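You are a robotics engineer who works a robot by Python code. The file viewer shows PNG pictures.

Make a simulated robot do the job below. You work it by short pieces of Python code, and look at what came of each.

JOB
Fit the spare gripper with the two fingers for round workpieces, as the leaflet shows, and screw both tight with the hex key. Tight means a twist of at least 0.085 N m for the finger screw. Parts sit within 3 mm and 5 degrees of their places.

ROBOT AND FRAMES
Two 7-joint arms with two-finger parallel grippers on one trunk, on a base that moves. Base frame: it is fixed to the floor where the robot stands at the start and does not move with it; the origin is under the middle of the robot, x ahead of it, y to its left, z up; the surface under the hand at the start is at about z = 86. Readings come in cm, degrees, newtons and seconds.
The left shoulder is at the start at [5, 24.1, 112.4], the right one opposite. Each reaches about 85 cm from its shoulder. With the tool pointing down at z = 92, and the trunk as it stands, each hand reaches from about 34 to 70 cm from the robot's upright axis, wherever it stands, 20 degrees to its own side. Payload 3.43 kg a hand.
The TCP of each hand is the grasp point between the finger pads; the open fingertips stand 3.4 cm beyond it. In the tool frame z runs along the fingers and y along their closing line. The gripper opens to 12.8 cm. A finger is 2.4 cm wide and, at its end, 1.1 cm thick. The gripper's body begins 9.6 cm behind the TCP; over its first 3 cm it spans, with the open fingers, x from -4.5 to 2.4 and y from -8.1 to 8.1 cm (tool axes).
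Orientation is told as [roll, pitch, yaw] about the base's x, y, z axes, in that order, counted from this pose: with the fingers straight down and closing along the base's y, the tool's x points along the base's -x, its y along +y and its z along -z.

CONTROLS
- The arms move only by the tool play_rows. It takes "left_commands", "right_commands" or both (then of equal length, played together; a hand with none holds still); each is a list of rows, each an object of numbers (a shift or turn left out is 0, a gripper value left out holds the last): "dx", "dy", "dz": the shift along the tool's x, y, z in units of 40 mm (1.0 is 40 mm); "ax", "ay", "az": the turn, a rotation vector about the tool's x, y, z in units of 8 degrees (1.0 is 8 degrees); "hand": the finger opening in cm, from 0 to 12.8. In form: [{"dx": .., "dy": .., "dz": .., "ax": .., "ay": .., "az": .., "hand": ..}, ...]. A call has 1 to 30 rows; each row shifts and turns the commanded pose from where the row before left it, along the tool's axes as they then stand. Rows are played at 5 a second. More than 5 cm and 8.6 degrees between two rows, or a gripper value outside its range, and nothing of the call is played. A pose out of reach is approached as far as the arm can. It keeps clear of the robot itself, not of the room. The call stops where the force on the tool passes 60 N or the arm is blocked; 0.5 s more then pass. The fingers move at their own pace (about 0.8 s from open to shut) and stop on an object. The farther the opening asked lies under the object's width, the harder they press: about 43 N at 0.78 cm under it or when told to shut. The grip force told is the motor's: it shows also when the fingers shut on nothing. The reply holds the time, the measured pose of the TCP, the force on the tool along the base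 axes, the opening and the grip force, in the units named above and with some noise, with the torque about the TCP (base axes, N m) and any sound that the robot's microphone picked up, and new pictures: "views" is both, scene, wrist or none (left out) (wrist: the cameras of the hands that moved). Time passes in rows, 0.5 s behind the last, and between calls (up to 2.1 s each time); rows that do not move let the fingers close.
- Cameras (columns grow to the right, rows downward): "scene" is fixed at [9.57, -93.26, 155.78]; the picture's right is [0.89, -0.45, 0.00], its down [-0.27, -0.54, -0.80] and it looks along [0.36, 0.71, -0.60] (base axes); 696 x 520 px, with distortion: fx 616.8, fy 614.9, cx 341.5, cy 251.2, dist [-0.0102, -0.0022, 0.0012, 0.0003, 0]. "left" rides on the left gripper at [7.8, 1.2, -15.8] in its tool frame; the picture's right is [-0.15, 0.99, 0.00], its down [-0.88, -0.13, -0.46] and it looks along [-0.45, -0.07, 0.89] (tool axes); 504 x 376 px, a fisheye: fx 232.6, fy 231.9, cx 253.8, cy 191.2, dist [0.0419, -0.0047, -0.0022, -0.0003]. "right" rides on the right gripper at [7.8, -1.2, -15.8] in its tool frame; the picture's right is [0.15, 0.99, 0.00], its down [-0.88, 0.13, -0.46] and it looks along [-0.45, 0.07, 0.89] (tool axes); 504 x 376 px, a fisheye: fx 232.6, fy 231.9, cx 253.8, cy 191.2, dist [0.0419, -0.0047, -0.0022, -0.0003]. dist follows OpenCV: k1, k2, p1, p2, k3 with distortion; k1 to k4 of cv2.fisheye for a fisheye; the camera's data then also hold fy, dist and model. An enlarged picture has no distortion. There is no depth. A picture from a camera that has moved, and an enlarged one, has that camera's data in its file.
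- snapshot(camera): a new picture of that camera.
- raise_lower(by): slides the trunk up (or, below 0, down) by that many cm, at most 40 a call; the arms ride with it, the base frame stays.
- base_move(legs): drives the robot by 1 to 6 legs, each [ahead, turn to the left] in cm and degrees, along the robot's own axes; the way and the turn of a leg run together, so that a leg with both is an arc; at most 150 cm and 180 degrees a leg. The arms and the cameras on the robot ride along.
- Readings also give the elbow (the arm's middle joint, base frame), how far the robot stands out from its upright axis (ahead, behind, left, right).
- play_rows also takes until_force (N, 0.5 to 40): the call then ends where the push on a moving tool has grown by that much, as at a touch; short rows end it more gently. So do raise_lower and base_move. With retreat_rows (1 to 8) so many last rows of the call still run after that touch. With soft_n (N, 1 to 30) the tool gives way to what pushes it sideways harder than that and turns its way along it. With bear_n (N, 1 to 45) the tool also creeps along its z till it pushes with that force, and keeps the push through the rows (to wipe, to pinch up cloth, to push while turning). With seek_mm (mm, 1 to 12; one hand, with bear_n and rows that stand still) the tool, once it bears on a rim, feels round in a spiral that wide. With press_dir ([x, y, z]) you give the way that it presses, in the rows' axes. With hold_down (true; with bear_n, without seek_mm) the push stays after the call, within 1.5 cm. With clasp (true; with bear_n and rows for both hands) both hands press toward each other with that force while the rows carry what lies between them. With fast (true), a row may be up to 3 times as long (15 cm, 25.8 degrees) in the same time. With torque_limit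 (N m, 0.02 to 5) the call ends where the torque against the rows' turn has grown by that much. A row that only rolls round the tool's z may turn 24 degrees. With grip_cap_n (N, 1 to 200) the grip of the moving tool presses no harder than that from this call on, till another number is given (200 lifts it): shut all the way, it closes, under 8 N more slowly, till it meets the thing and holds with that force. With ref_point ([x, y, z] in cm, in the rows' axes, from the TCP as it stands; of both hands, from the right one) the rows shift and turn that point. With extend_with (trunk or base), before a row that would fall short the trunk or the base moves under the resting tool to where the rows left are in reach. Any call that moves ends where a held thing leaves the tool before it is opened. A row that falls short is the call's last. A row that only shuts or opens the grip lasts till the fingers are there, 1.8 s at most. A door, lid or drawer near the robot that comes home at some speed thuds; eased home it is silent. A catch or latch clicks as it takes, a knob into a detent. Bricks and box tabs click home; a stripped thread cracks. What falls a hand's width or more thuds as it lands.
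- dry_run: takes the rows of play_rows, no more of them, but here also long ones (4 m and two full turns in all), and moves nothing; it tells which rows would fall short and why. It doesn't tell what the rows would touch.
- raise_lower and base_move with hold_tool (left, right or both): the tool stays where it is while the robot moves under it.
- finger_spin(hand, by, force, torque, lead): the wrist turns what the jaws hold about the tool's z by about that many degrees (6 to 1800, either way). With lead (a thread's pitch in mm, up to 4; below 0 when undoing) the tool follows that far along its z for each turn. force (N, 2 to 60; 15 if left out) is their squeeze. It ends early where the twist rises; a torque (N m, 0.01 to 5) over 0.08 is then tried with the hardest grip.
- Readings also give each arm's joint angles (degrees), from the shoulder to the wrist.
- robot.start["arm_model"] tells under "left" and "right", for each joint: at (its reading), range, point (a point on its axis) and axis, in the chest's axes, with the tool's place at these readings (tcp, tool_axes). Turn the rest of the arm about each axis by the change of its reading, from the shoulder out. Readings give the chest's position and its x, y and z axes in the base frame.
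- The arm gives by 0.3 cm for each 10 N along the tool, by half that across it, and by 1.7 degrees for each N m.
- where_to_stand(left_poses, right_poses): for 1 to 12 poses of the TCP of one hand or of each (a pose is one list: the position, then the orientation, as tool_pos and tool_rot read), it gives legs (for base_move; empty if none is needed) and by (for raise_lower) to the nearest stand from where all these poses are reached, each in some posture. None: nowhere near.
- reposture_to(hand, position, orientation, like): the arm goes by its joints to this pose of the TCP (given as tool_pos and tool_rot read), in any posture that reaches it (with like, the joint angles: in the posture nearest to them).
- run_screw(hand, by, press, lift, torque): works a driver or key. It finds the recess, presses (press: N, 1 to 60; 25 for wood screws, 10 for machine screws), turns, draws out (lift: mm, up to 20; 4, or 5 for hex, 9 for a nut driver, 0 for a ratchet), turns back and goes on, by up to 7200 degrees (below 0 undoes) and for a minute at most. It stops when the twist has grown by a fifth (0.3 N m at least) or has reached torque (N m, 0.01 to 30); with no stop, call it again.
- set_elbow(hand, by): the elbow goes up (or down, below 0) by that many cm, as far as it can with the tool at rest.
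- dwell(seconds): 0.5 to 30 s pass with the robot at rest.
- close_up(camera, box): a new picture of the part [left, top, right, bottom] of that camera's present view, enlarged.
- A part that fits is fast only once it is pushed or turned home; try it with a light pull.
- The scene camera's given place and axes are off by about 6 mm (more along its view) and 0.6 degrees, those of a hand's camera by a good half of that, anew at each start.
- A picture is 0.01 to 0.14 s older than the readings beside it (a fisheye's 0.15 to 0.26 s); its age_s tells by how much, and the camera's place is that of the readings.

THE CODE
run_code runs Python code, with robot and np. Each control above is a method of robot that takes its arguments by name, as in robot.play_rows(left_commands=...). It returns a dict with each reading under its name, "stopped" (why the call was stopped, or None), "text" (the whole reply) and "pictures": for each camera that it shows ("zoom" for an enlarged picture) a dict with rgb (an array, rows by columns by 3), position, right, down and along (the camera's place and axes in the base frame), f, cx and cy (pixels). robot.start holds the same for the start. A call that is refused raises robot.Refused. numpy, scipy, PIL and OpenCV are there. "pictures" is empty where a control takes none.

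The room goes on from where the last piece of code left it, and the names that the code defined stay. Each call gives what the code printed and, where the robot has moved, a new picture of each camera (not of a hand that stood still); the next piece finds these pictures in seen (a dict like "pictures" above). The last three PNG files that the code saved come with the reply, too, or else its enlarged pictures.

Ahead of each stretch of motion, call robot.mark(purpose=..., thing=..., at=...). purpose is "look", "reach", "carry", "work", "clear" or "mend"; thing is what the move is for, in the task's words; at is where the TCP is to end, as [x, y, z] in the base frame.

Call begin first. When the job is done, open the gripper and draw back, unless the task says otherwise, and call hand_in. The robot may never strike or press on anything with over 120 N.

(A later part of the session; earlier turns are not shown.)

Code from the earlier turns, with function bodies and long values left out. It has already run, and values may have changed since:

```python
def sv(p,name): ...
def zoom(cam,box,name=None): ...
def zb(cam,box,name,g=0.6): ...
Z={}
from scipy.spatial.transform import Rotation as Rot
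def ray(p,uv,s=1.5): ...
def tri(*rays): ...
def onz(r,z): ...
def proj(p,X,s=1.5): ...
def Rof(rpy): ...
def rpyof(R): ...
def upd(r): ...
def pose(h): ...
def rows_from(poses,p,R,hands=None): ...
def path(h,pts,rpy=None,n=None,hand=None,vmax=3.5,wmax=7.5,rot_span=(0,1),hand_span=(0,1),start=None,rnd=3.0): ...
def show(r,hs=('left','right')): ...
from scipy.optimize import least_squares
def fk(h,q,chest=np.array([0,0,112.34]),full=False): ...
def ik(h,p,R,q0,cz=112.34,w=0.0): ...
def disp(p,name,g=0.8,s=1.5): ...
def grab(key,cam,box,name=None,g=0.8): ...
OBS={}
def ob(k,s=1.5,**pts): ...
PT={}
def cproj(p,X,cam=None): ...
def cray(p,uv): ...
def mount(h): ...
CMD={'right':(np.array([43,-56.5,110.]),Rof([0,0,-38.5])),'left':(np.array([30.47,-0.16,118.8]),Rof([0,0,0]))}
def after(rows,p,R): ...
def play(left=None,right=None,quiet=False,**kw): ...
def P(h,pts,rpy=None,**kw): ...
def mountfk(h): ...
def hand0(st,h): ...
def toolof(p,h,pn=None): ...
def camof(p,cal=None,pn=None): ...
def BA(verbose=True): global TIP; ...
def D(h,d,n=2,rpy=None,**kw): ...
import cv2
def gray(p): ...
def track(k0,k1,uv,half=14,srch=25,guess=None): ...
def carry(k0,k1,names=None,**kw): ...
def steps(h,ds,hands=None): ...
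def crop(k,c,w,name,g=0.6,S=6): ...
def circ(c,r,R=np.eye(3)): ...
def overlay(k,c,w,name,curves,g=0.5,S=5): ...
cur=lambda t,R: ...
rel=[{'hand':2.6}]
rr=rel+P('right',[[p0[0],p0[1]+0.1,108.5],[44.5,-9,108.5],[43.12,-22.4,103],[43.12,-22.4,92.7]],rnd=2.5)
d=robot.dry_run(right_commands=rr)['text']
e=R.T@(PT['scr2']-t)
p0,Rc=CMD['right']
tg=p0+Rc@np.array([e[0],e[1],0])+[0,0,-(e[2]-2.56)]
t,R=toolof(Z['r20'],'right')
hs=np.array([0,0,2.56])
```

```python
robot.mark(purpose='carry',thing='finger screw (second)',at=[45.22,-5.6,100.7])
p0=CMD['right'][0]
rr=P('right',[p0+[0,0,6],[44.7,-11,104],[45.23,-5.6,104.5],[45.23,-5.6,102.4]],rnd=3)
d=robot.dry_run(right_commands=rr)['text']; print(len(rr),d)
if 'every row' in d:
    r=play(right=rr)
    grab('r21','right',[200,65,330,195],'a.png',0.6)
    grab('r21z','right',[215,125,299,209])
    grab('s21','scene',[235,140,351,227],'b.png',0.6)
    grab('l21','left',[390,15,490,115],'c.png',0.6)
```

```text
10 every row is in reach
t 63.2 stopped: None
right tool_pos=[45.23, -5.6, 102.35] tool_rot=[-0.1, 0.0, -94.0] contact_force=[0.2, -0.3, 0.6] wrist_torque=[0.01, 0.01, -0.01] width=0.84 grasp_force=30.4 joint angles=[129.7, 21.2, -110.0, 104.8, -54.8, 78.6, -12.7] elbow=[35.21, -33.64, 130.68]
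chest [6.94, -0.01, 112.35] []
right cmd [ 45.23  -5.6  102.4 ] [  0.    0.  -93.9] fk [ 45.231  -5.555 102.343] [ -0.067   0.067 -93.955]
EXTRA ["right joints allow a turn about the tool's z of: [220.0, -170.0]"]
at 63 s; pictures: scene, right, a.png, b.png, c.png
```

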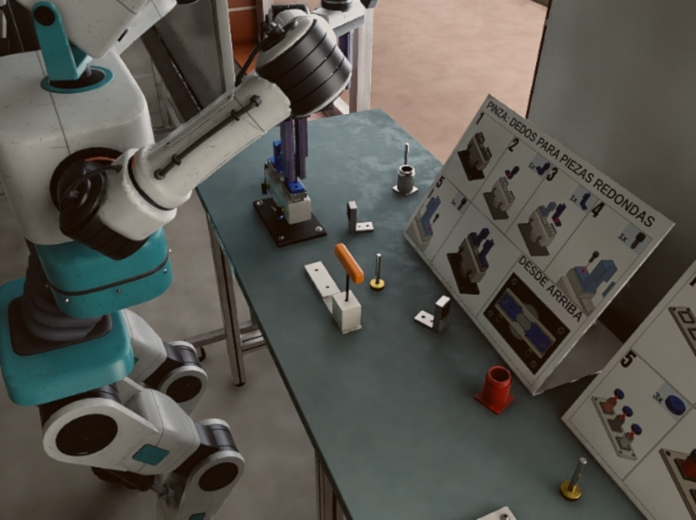

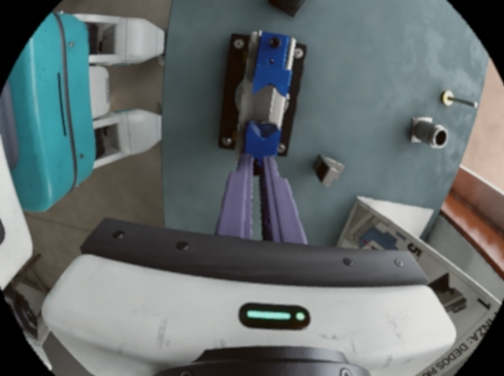

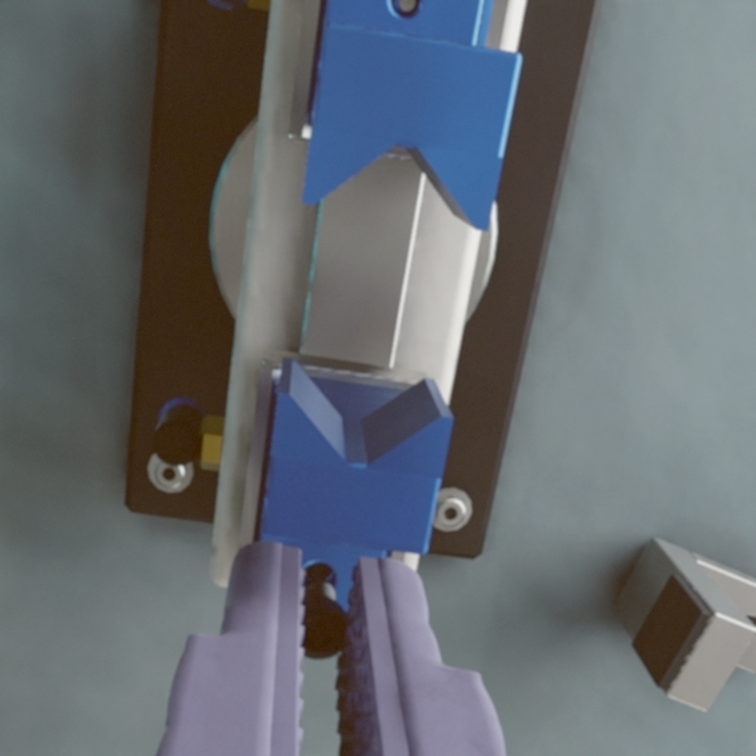

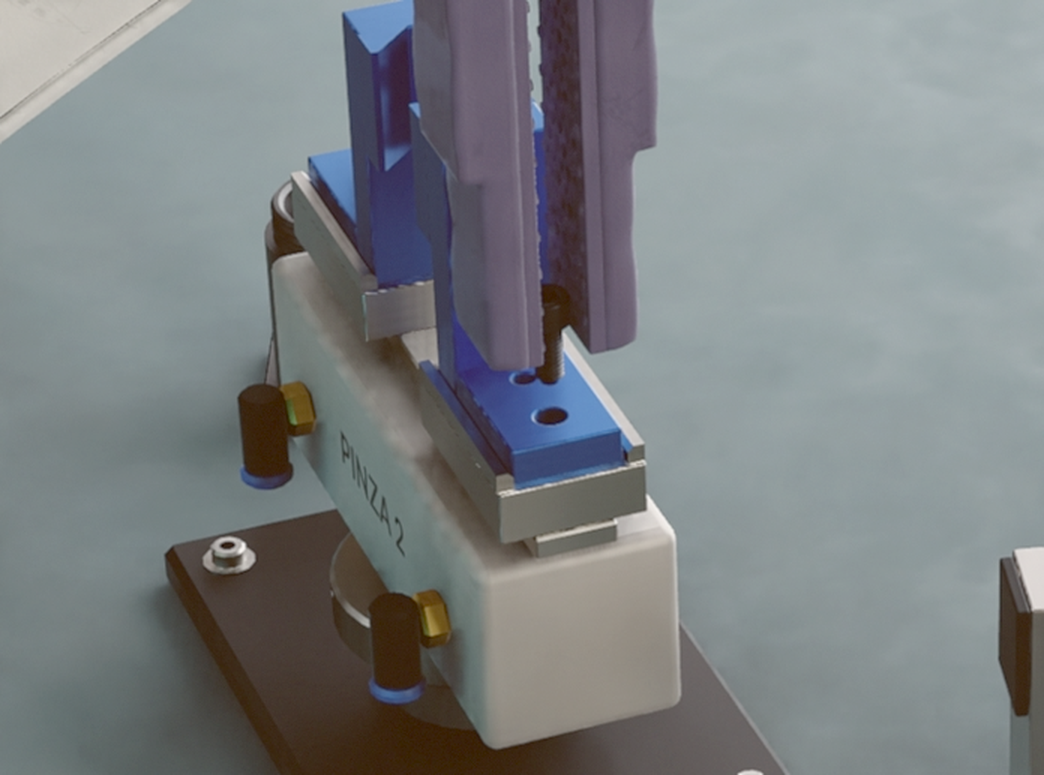

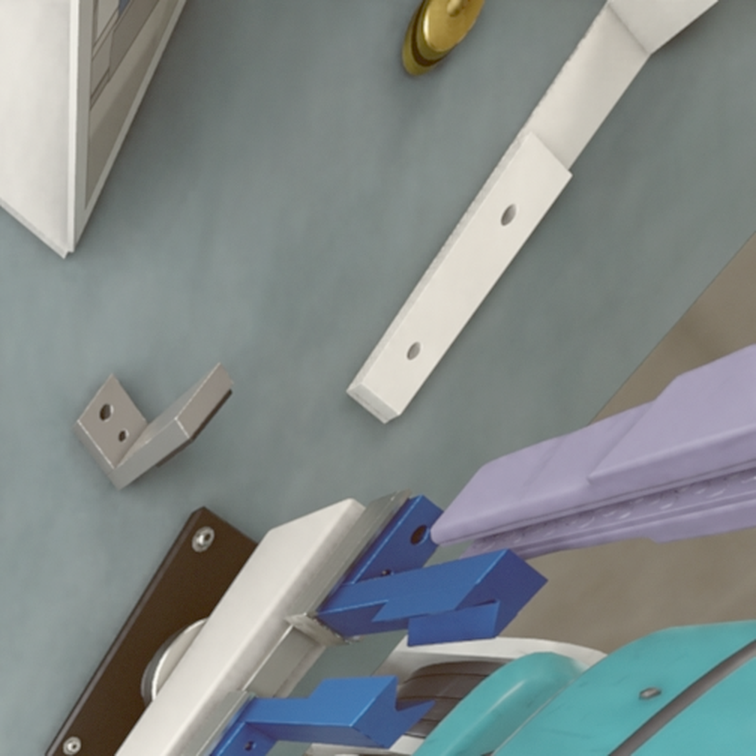

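```python
ob('r21',bolt2=(169.5,473.5),bolt3=(451,513.5)); ob('s21',fR=(549,415.5),bolt1=(229,545),Tr_mp=(589,353,2),Tr_mm=(541,366,2))
BA(['fR'])
t,R=toolof(Z['r21'],'right'); print(t,rpyof(R))
cur=lambda t,R:[(circ(t+R@hs,.45,R),'red'),(circ(t+R@(hs+[0,0,.6]),.45,R),'orange'),(circ(t+R@(hs+[0,0,2.0]),.26,R),'yellow')]
overlay('r21z',(370,380),90,'a.png',cur(t,R)+[(circ(PT['fR'],.345),'lime')])
overlay('s21',(550,360),90,'b.png',cur(t,R)+[(circ(PT['fR'],.345),'lime')])
print('tip-hole',t+R@(hs+[0,0,2.0])-PT['fR'])
grab('r21L','right',[226,5,310,89],'c.png',0.6)
```

```text
resid r1_key ah1 [-3.355  0.902]
resid l4_key c1 [-2.028  2.601]
resid r15 scr1 [0.221 2.723]
rms 0.6949306102924762 tip [ 1.172  0.105  3.41  -0.003]
scene [-0.836  0.371 -0.094 -0.399  0.005 -1.053 -0.057]
left [ 0.017 -0.008 -0.103 -0.048 -0.06  -0.002  0.071]
right [-0.104  0.117  0.104 -0.176  0.356 -0.378  0.056]
('right', 63.2) [ 0.007 -0.01   0.008  0.013  0.015 -0.001]
fR [45.208 -5.597 96.931] [0.018 0.02  0.056]
[ 45.216  -5.59  102.348] [ -0.072   0.044 -93.97 ]
tip-hole [0.002 0.011 0.857]
at 63 s; pictures: a.png, b.png, c.png
```

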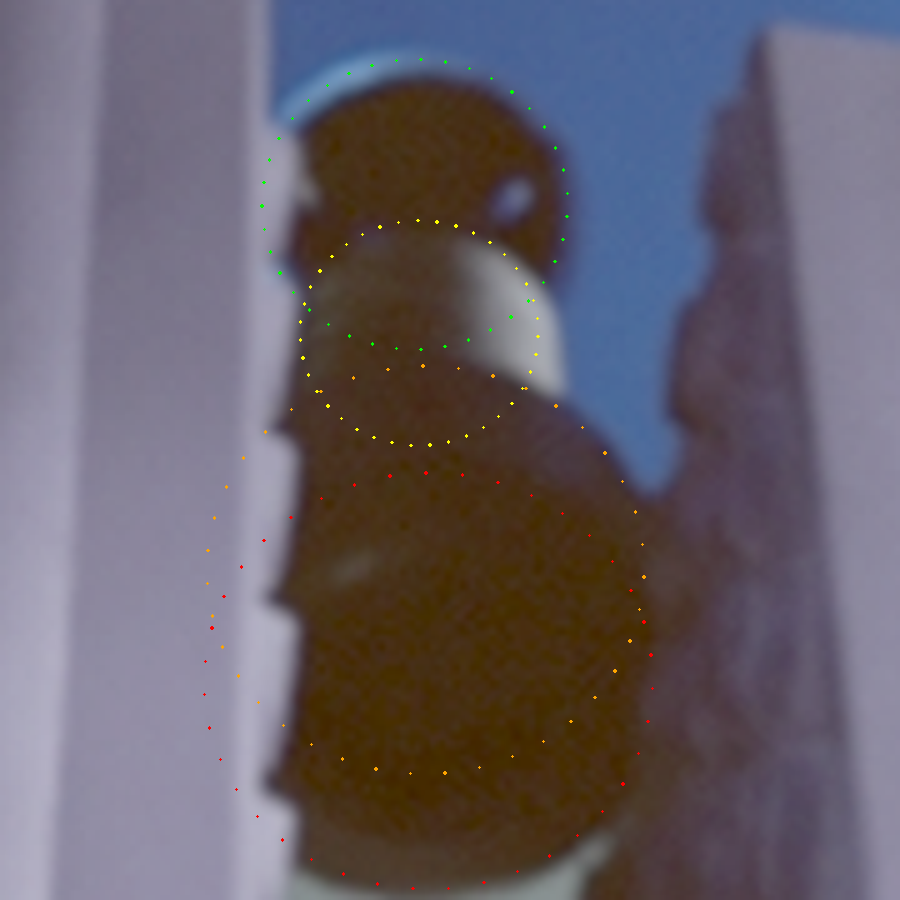

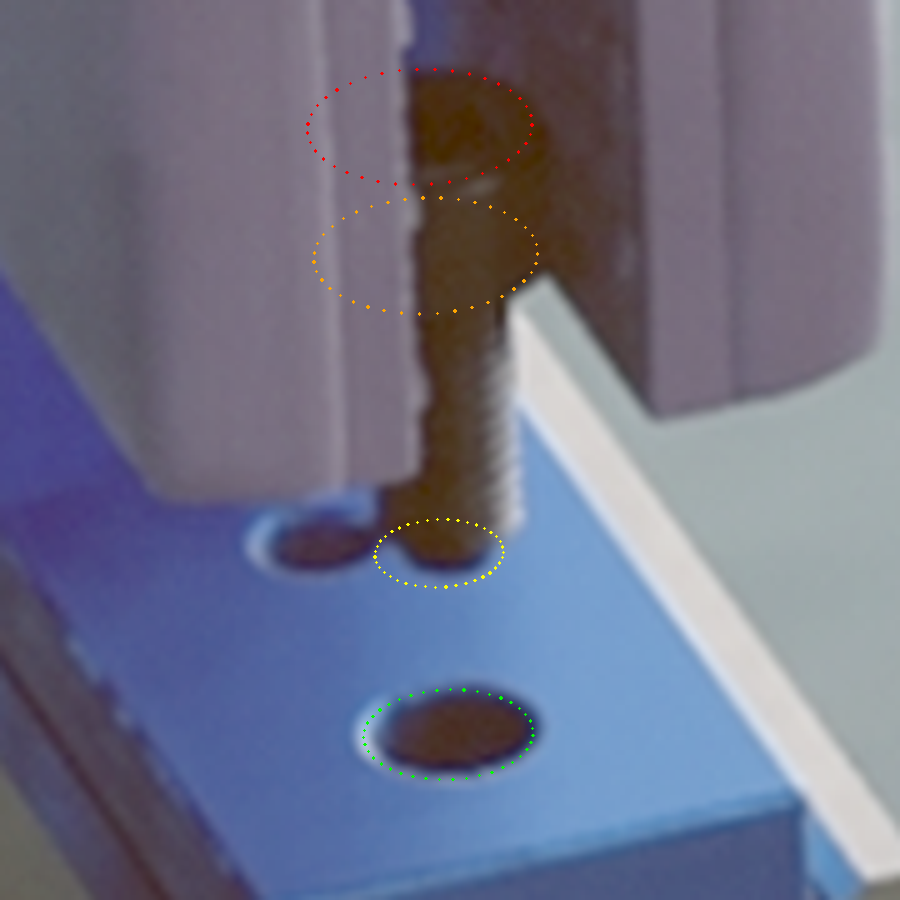

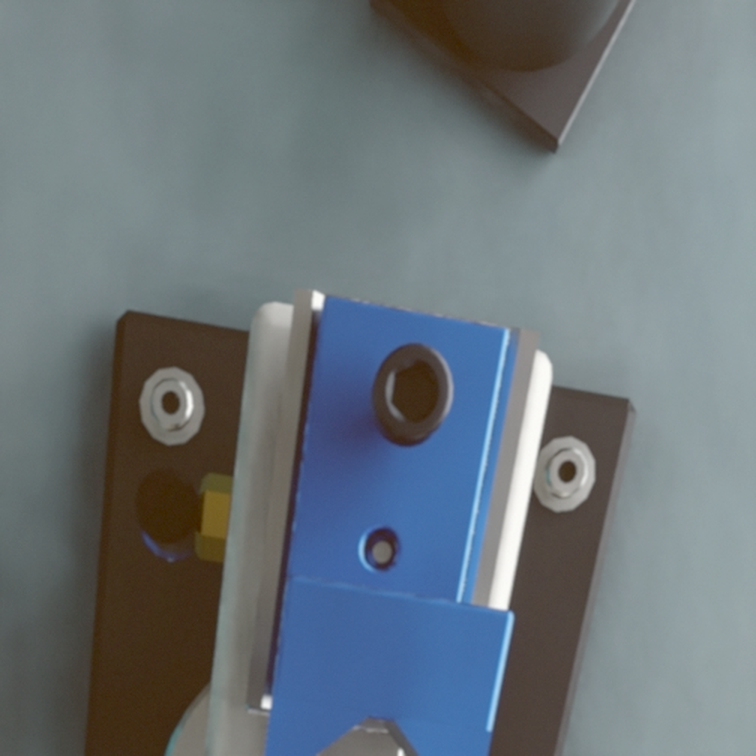

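```python
ob('r21L',bolt1=(171.5,403),bolt4=(567.5,471.5),sL=(413.5,391)); ob('l19',sL=(291.5,558.5),bolt3=(216,44),fR=(669,41))
r=play(right=steps('right',[[-0.02,0,-0.25],[0,0,-0.25]]+[[0,0,-0.14]]*9+[[0,0,0]]*2),until_force=3)
grab('r22','right',[200,65,330,195],'a.png',0.6)
grab('s22','scene',[235,140,351,227],'b.png',0.6)
carry('r21','r22',['bolt2','bolt3'])
BA(['fR','fL','sL'])
t,R=toolof(Z['r22'],'right'); print(t,rpyof(R))
print('tip-hole',t+R@(hs+[0,0,2.0])-PT['fR'])
grab('s22k','scene',[290,235,406,322],'c.png',0.7)
```

```text
t 65.9 stopped: None
right tool_pos=[45.26, -5.65, 100.53] tool_rot=[0.0, 0.0, -93.9] contact_force=[0.6, -0.5, 0.0] wrist_torque=[0.0, 0.01, -0.05] width=0.84 grasp_force=30.2 joint angles=[128.2, 21.1, -111.0, 106.3, -56.7, 76.5, -11.7] elbow=[35.63, -33.58, 130.09]
chest [6.95, -0.0, 112.35] []
right cmd [ 45.21  -5.6  100.64] [  0.    0.  -93.9] fk [ 45.177  -5.546 100.567] [ -0.052   0.046 -93.846]
EXTRA ['left_mean force: [-0.16, 0.32, 0.34]', 'right_mean force: [0.43, 0.02, -0.82]', "right joints allow a turn about the tool's z of: [210.0, -170.0]"]
r22 bolt2 [161.6 491.9] 0.93
r22 bolt3 [457.8 532.1] 0.9
resid r1_key ah1 [-3.381  0.883]
resid l4_key c1 [-2.047  2.63 ]
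resid r15 scr1 [0.252 2.738]
rms 0.688755780572246 tip [ 1.172  0.104  3.41  -0.001]
scene [-0.829  0.372 -0.1   -0.4    0.021 -1.025 -0.07 ]
left [ 0.014 -0.002 -0.109 -0.051 -0.064  0.004  0.057]
right [-0.117  0.125  0.115 -0.179  0.348 -0.375  0.063]
('right', 65.9) [ 0.007 -0.012 -0.013  0.015  0.012 -0.003]
fR [45.208 -5.597 96.926] [0.017 0.019 0.056]
fL [45.922  5.548 96.941] [0.024 0.021 0.059]
sL [45.951  5.547 98.04 ] [0.023 0.021 0.068]
[ 45.217  -5.616 100.54 ] [ -0.017   0.03  -93.886]
tip-hole [ 0.008 -0.017 -0.946]
at 66 s; pictures: scene, right, a.png, b.png, c.png
```

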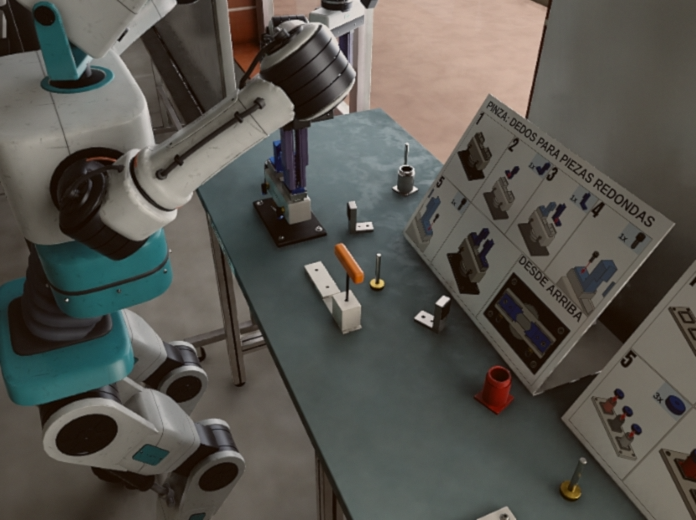

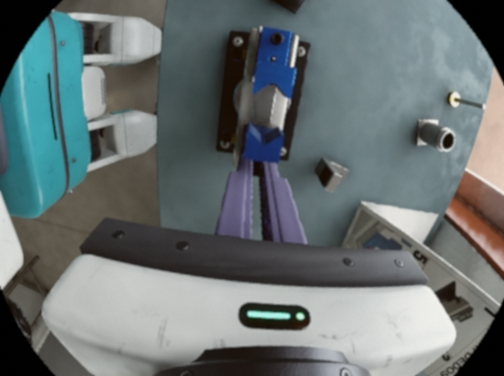

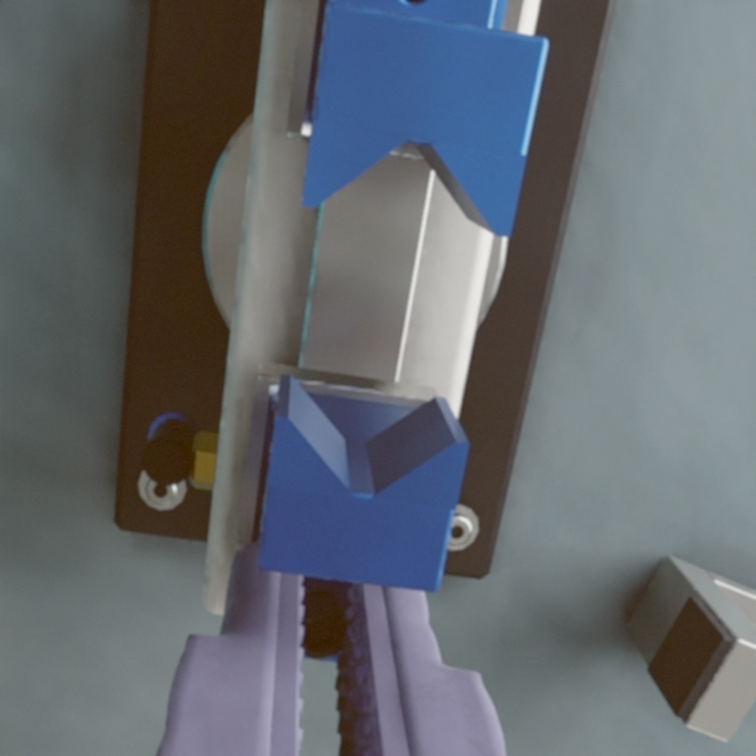

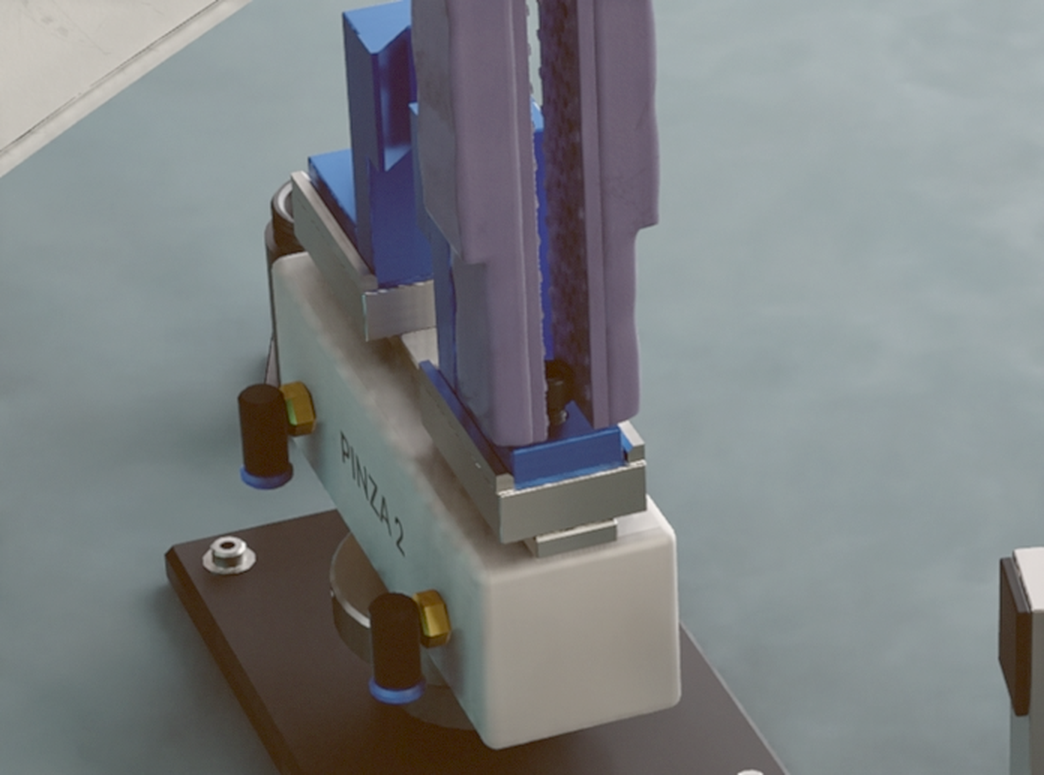

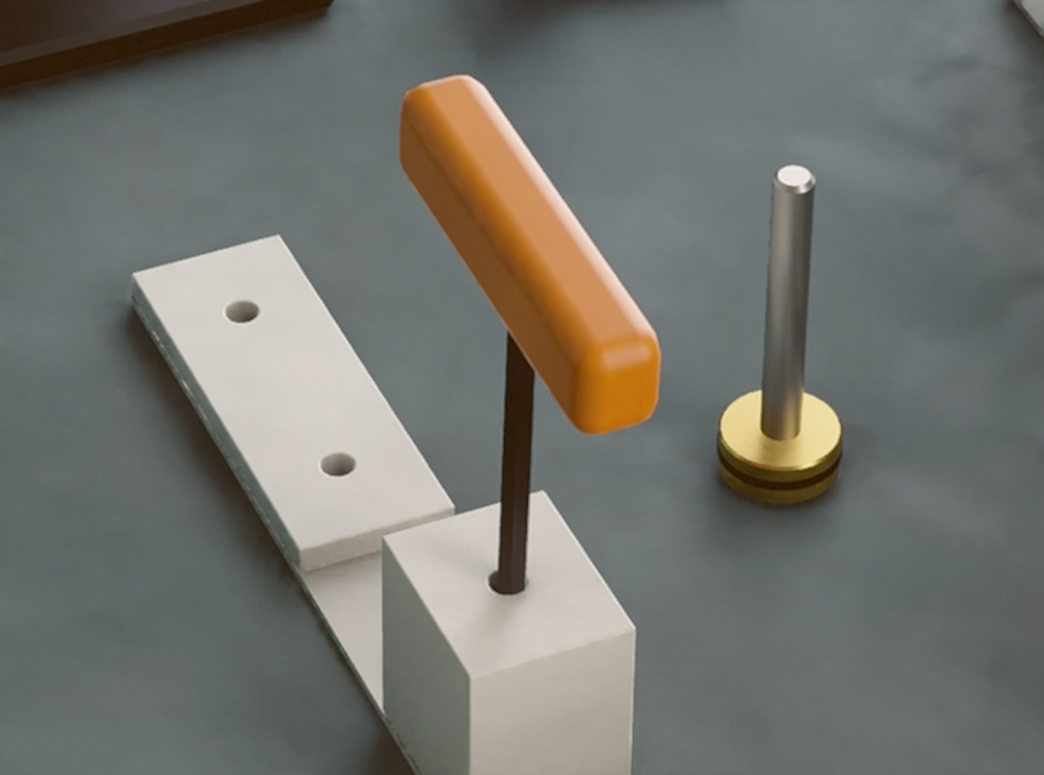

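```python
def omask(p):
    h=cv2.cvtColor(p['rgb'],cv2.COLOR_RGB2HSV).astype(int); a=p['rgb'].astype(int)
    m=((a[...,0]-a[...,2]>30)&(a[...,0]>a[...,1]*1.13)&(h[...,0]>5)&(h[...,0]<20)).astype(np.uint8)
    n,l,s,_=cv2.connectedComponentsWithStats(m); i=1+np.argmax(s[1:,4]); ys,xs=np.nonzero(l==i)
    return (np.c_[xs,ys]+.5)*1.5-.5
dirs=np.array([[np.cos(a),np.sin(a)] for a in np.linspace(0,2*np.pi,72,endpoint=False)])
g=np.random.default_rng(0).normal(size=(600,3)); g/=np.linalg.norm(g,axis=1)[:,None]
cs=np.array([[a,b,c] for a in(-1,1) for b in(-1,1) for c in(-1,1)])
def fitkey(views,shaft,x0,fix=None):
    sup={k:(omask(Z[k])@dirs.T).max(0)+.5 for k in views}
    def f(x):
        R=Rot.from_euler('xyz',x[3:6],degrees=True).as_matrix(); sz=x[6:] if fix is None else fix
        X=((cs*(sz[:3]-sz[3]))[:,None]+g*sz[3]).reshape(-1,3)@R.T+x[:3]
        res=[((cproj(Z[k],X)@dirs.T).max(0)-sup[k])/4 for k in views]
        for k,uv in shaft:
            a,b=cproj(Z[k],np.array([x[:3],x[:3]-R[:,2]*8])); n=np.array([-(b-a)[1],(b-a)[0]]); res.append([(np.array(uv)-a)@n/np.linalg.norm(n)])
        return np.concatenate(res)
    s=least_squares(f,x0,loss='soft_l1'); print(s.x,np.sqrt(np.mean(s.fun**2)),s.fun[-len(shaft):]); return s.x
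KX=fitkey(['s22k','r_key','l4_key','r4_key'],[('s22k',(520,375)),('s22k',(511.5,580)),('l4_key',(244,440)),('l4_key',(311,395)),('r_key',(305,358)),('r_key',(300.5,330))],np.array([42.8,-30.5,98,0,0,-4,.75,4.5,.9,.3]))
Rk=Rot.from_euler('xyz',KX[3:6],degrees=True).as_matrix()
print('shaft at hole',KX[:3]-Rk[:,2]*(KX[2]-90.45),PT['keyhole'])
print([onz(cray(Z['s22k'],uv),PT['c2'][2]) for uv in[(507.5,581),(384,537),(543,491),(636,629),(471,679)]])
```

```text
[ 42.802 -30.674  98.126   1.093   1.22   -3.896   0.822   4.051   1.012
   0.561] 0.44799530428791595 [ 1.909 -0.163  0.349  1.619  1.829  1.802]
shaft at hole [ 42.649 -30.517  90.453] [ 42.633 -30.469  90.468]
[array([ 42.639, -30.396,  90.432]), array([ 41.202, -28.367,  90.432]), array([ 44.322, -28.557,  90.432]), array([ 44.08 , -32.518,  90.432]), array([ 40.913, -32.337,  90.432])]
at 66 s; pictures: none, as the robot has not moved
```

```python
Rg=Rk@Rof([0,0,-90]); eg=rpyof(Rg); print(eg)
robot.mark(purpose='reach',thing='hex key',at=[42.8,-30.67,98.1])
p0=CMD['right'][0]; kc=KX[:3]+[0,0.02,0.1]
a=[{'hand':3.0}]+P('right',[[p0[0],p0[1]-0.1,106],kc+Rk[:,2]*7.8,kc],eg,hand=4.2,rnd=2.5,rot_span=(0.2,0.8))
d=robot.dry_run(right_commands=a)['text']; print(len(a),d)
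if 'every row' in d:
    r=play(right=a)
    grab('r23','right',[180,85,340,245],'a.png',0.6)
    grab('s23','scene',[290,235,406,322],'b.png',0.7)
    grab('l23','left',[388,58,478,148],'c.png',0.6)
```

```text
[ -1.22    1.093 -93.92 ]
16 every row is in reach
t 70.0 stopped: None
right tool_pos=[42.62, -30.76, 98.13] tool_rot=[-1.0, 1.1, -93.9] contact_force=[0.2, -0.3, -0.7] wrist_torque=[0.01, -0.02, 0.03] width=4.26 grasp_force=0.0 joint angles=[132.9, 69.4, -120.0, 121.8, -71.0, 91.5, -37.3] elbow=[21.95, -52.42, 120.24]
chest [6.94, -0.1, 112.41] []
right cmd [ 42.802 -30.654  98.226] [ -1.22    1.093 -93.92 ] fk [ 42.666 -30.679  98.16 ] [ -0.972   1.118 -93.849]
EXTRA ["right joints allow a turn about the tool's z of: [210.0, -130.0]"]
at 70 s; pictures: scene, right, a.png, b.png, c.png
```

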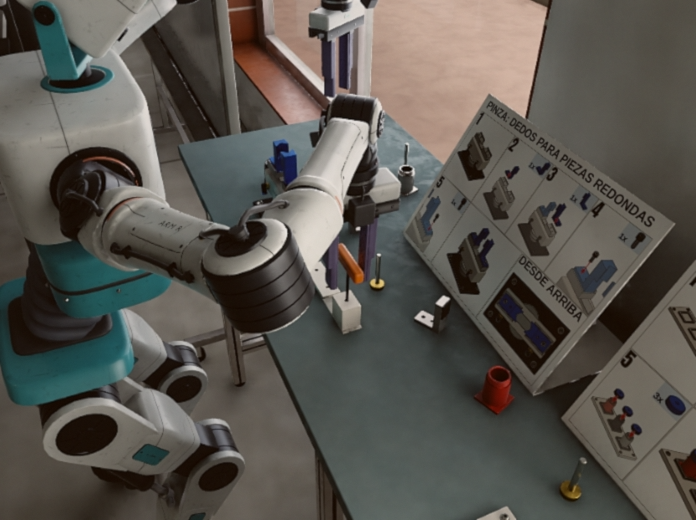

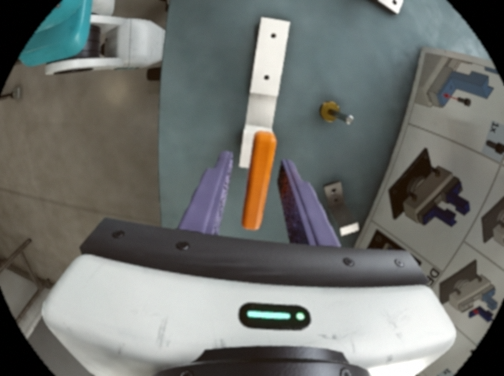

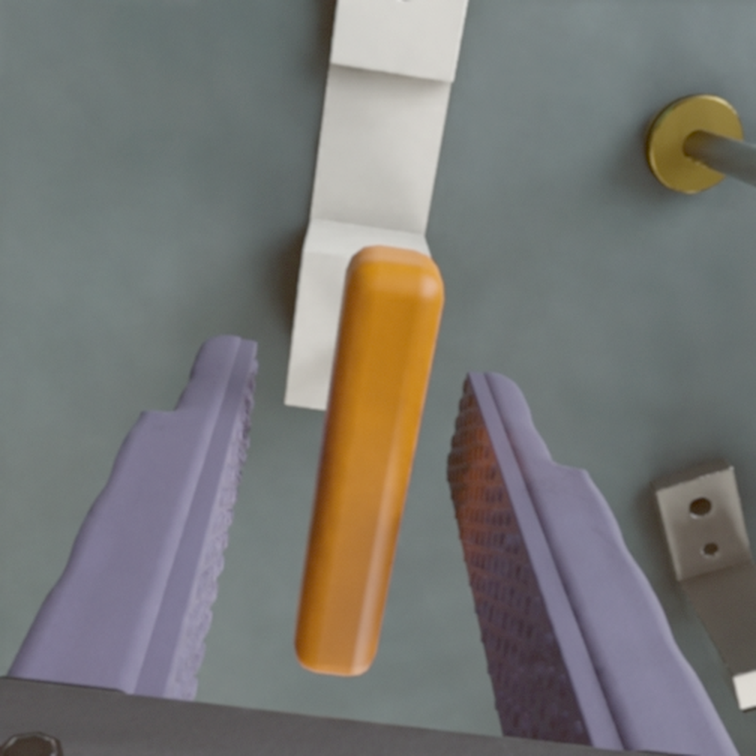

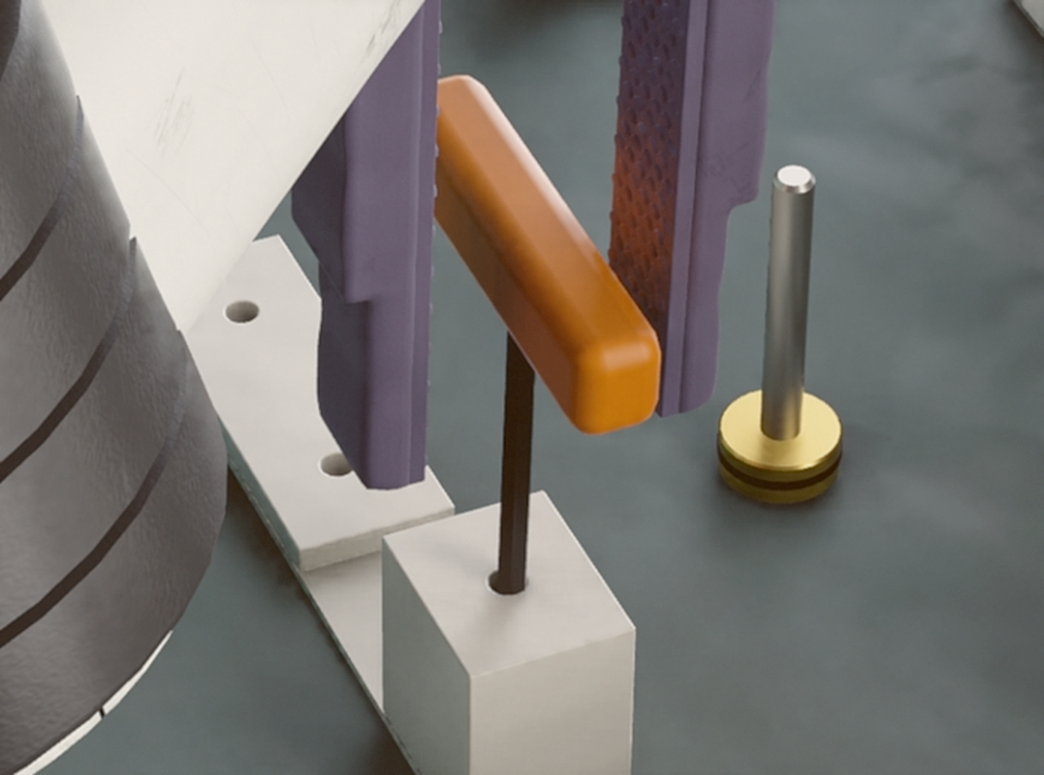

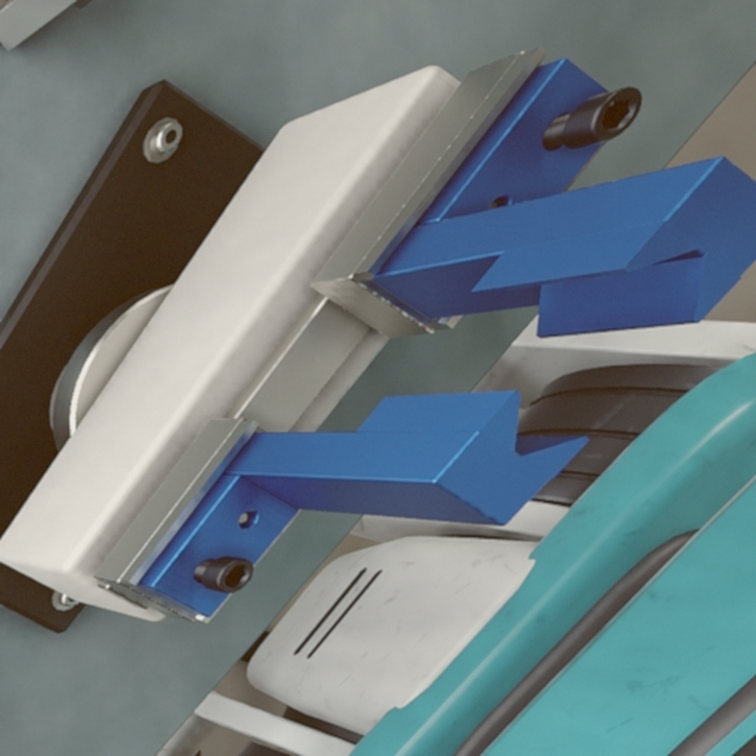

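```python
ob('r23',c2=(285,404),g2h1=(700,506.5),g2h2=(710,549)); ob('s23',Tr_mm=(425,481,2),Tr_mp=(661,417,2))
ob('l23',sL=(236,576),sR=(619.5,112),bolt3=(171,136))
BA(['c2'])
SH=[('s22k',(520,375)),('s22k',(511.5,580)),('l4_key',(244,440)),('l4_key',(311,395)),('r_key',(305,358)),('r_key',(300.5,330))]
KX=fitkey(['s22k','r_key','l4_key','r4_key','r23'],SH,KX)
Rk=Rot.from_euler('xyz',KX[3:6],degrees=True).as_matrix()
t,R=toolof(Z['r23'],'right'); print(t,rpyof(R)); e=R.T@(KX[:3]-t); print('centre',e,'tip',R.T@(KX[:3]-12*Rk[:,2]-t))
```

```text
resid r1_key ah1 [-3.375  0.89 ]
resid l4_key c1 [-2.014  2.64 ]
resid r15 scr1 [0.24  2.769]
rms 0.6829981052171368 tip [1.171 0.101 3.409 0.003]
scene [-0.833  0.378 -0.099 -0.414  0.019 -1.031 -0.066]
left [ 0.013 -0.013 -0.11  -0.047 -0.068  0.01   0.057]
right [-0.12   0.122  0.118 -0.177  0.343 -0.373  0.074]
('left', 70.0) [ 0.037 -0.031  0.012  0.022  0.014 -0.022]
('right', 70.0) [-0.003 -0.013 -0.002  0.045  0.011  0.016]
c2 [ 40.941 -32.294  90.435] [0.023 0.027 0.061]
[ 42.781 -30.688  98.14    1.098   1.128  -3.847   0.803   4.028   1.
   0.511] 0.43870960133913856 [ 1.623 -0.074  0.856  1.913  2.062  2.065]
[ 42.655 -30.776  98.158] [ -0.973   1.107 -93.876]
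centre [0.096 0.119 0.018] tip [ 0.094  0.087 12.018]
at 70 s; pictures: none, as the robot has not moved
```

```python
r=play(right=[{'dx':0.09/4,'dy':0.10/4,'hand':3.0},{'hand':0.0}],grip_cap_n=200)
KEYHOME=(CMD['right'][0].copy(),CMD['right'][1].copy())
grab('r24','right',[180,85,340,245],'a.png',0.6)
grab('s24','scene',[290,235,406,322],'b.png',0.7)
carry('r23','r24')
BA([])
t,R=toolof(Z['r24'],'right'); print(t,rpyof(R)); KEYTRUE=(t,R)
```

```text
t 71.1 stopped: None
right tool_pos=[42.73, -30.69, 98.18] tool_rot=[-1.0, 1.1, -93.9] contact_force=[-0.1, 0.4, 0.1] wrist_torque=[0.01, 0.05, -0.01] width=1.51 grasp_force=42.7 joint angles=[132.6, 69.1, -119.9, 121.5, -71.0, 91.3, -37.3] elbow=[21.98, -52.45, 120.21]
chest [6.94, -0.1, 112.41] []
right cmd [ 42.908 -30.571  98.226] [ -1.22    1.093 -93.92 ] fk [ 42.826 -30.606  98.117] [ -0.997   1.162 -93.896]
EXTRA ["right joints allow a turn about the tool's z of: [210.0, -130.0]"]
r24 c2 [277.  368.4] 0.82
r24 g2h1 [695.5 509.6] 0.99
r24 g2h2 [705.4 552.3] 0.96
resid r1_key ah1 [-3.323  0.936]
resid l4_key c1 [-2.032  2.633]
resid r15 scr1 [0.19  2.799]
resid r24 c2 [ 1.824 35.513]
rms 1.6427022961810014 tip [1.171 0.101 3.407 0.004]
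scene [-0.844  0.388 -0.093 -0.438 -0.007 -1.038 -0.08 ]
left [ 0.01  -0.012 -0.097 -0.047 -0.07   0.008  0.063]
right [-0.106  0.107  0.109 -0.17   0.348 -0.373  0.08 ]
[ 42.821 -30.754  98.123] [ -1.03    1.151 -93.838]
at 71 s; pictures: scene, right, a.png, b.png
```

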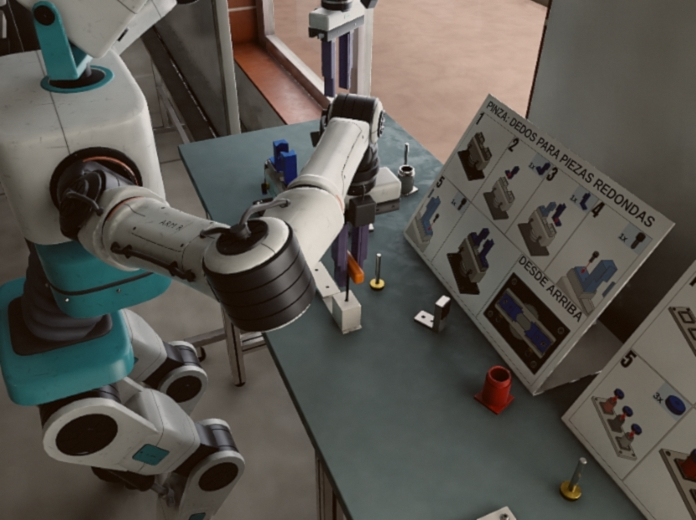

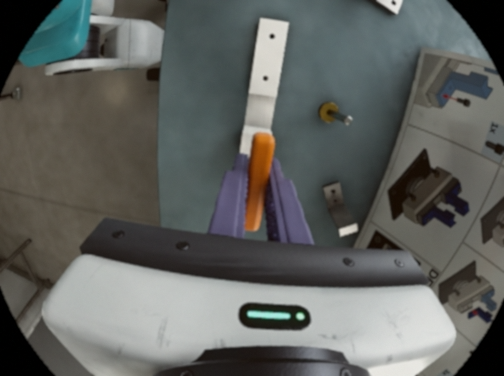

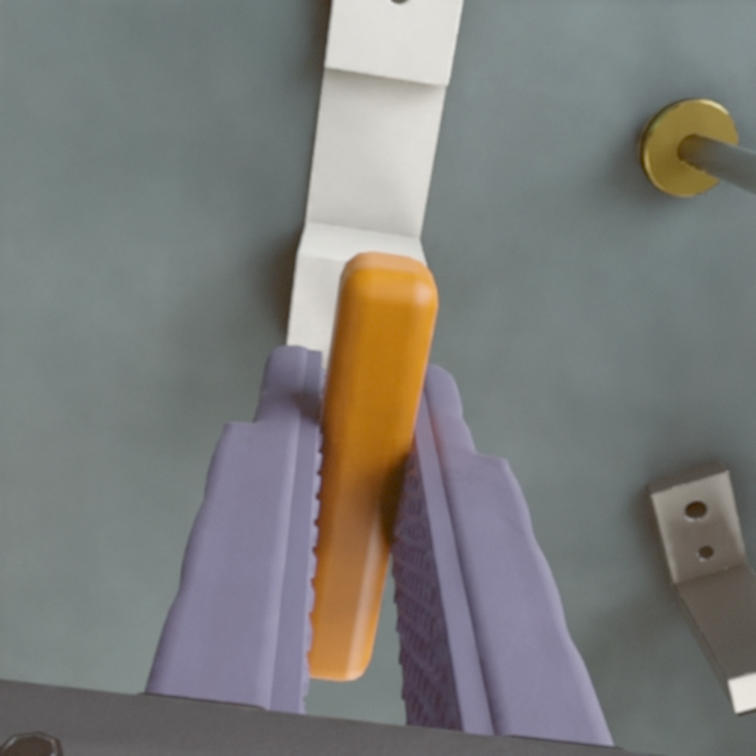

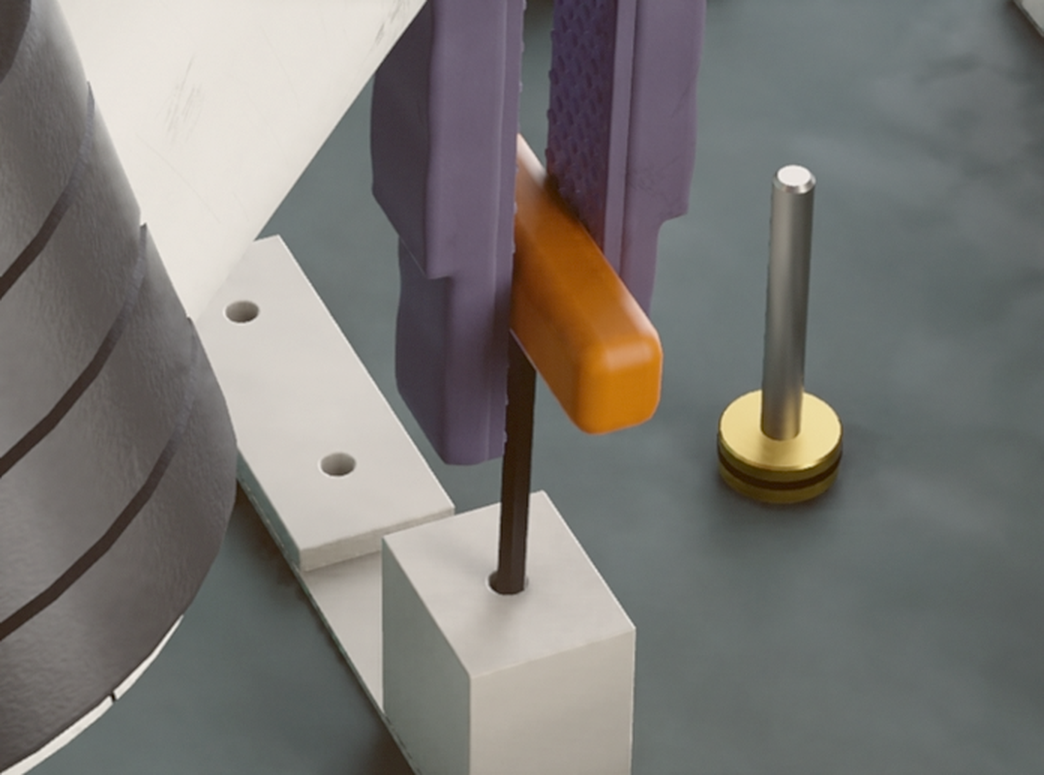

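```python
del OBS[('r24','c2')]
robot.mark(purpose='carry',thing='hex key',at=[45.95,5.55,110.8])
p0=CMD['right'][0]
a=P('right',[p0+Rk[:,2]*9,[44.6,-11,116],[45.95,5.55,116],[45.95,5.55,111.2]],[0,0,-93.9],rnd=3,rot_span=(0.2,0.8))
d=robot.dry_run(right_commands=a)['text']; print(len(a),d)
if 'every row' in d:
    r=play(right=a)
    grab('r25','right',[180,85,340,245],'a.png',0.6)
    grab('s25','scene',[205,85,351,195],'b.png',0.7)
    grab('l25','left',[388,58,478,148],'c.png',0.6)
```

```text
20 every row is in reach
t 75.4 stopped: None
right tool_pos=[45.97, 5.4, 111.03] tool_rot=[-0.1, 0.0, -93.9] contact_force=[-0.8, 0.5, -0.6] wrist_torque=[-0.01, -0.04, -0.03] width=1.51 grasp_force=43.3 joint angles=[134.1, 0.5, -104.4, 77.2, -44.1, 89.1, -15.6] elbow=[34.5, -22.37, 133.7]
chest [6.95, -0.09, 112.42] []
right cmd [ 45.95   5.55 111.2 ] [  0.    0.  -93.9] fk [ 45.93    5.483 111.049] [ -0.071   0.101 -93.902]
EXTRA ["right joints allow a turn about the tool's z of: [160.0, -170.0]"]
at 75 s; pictures: scene, right, a.png, b.png, c.png
```

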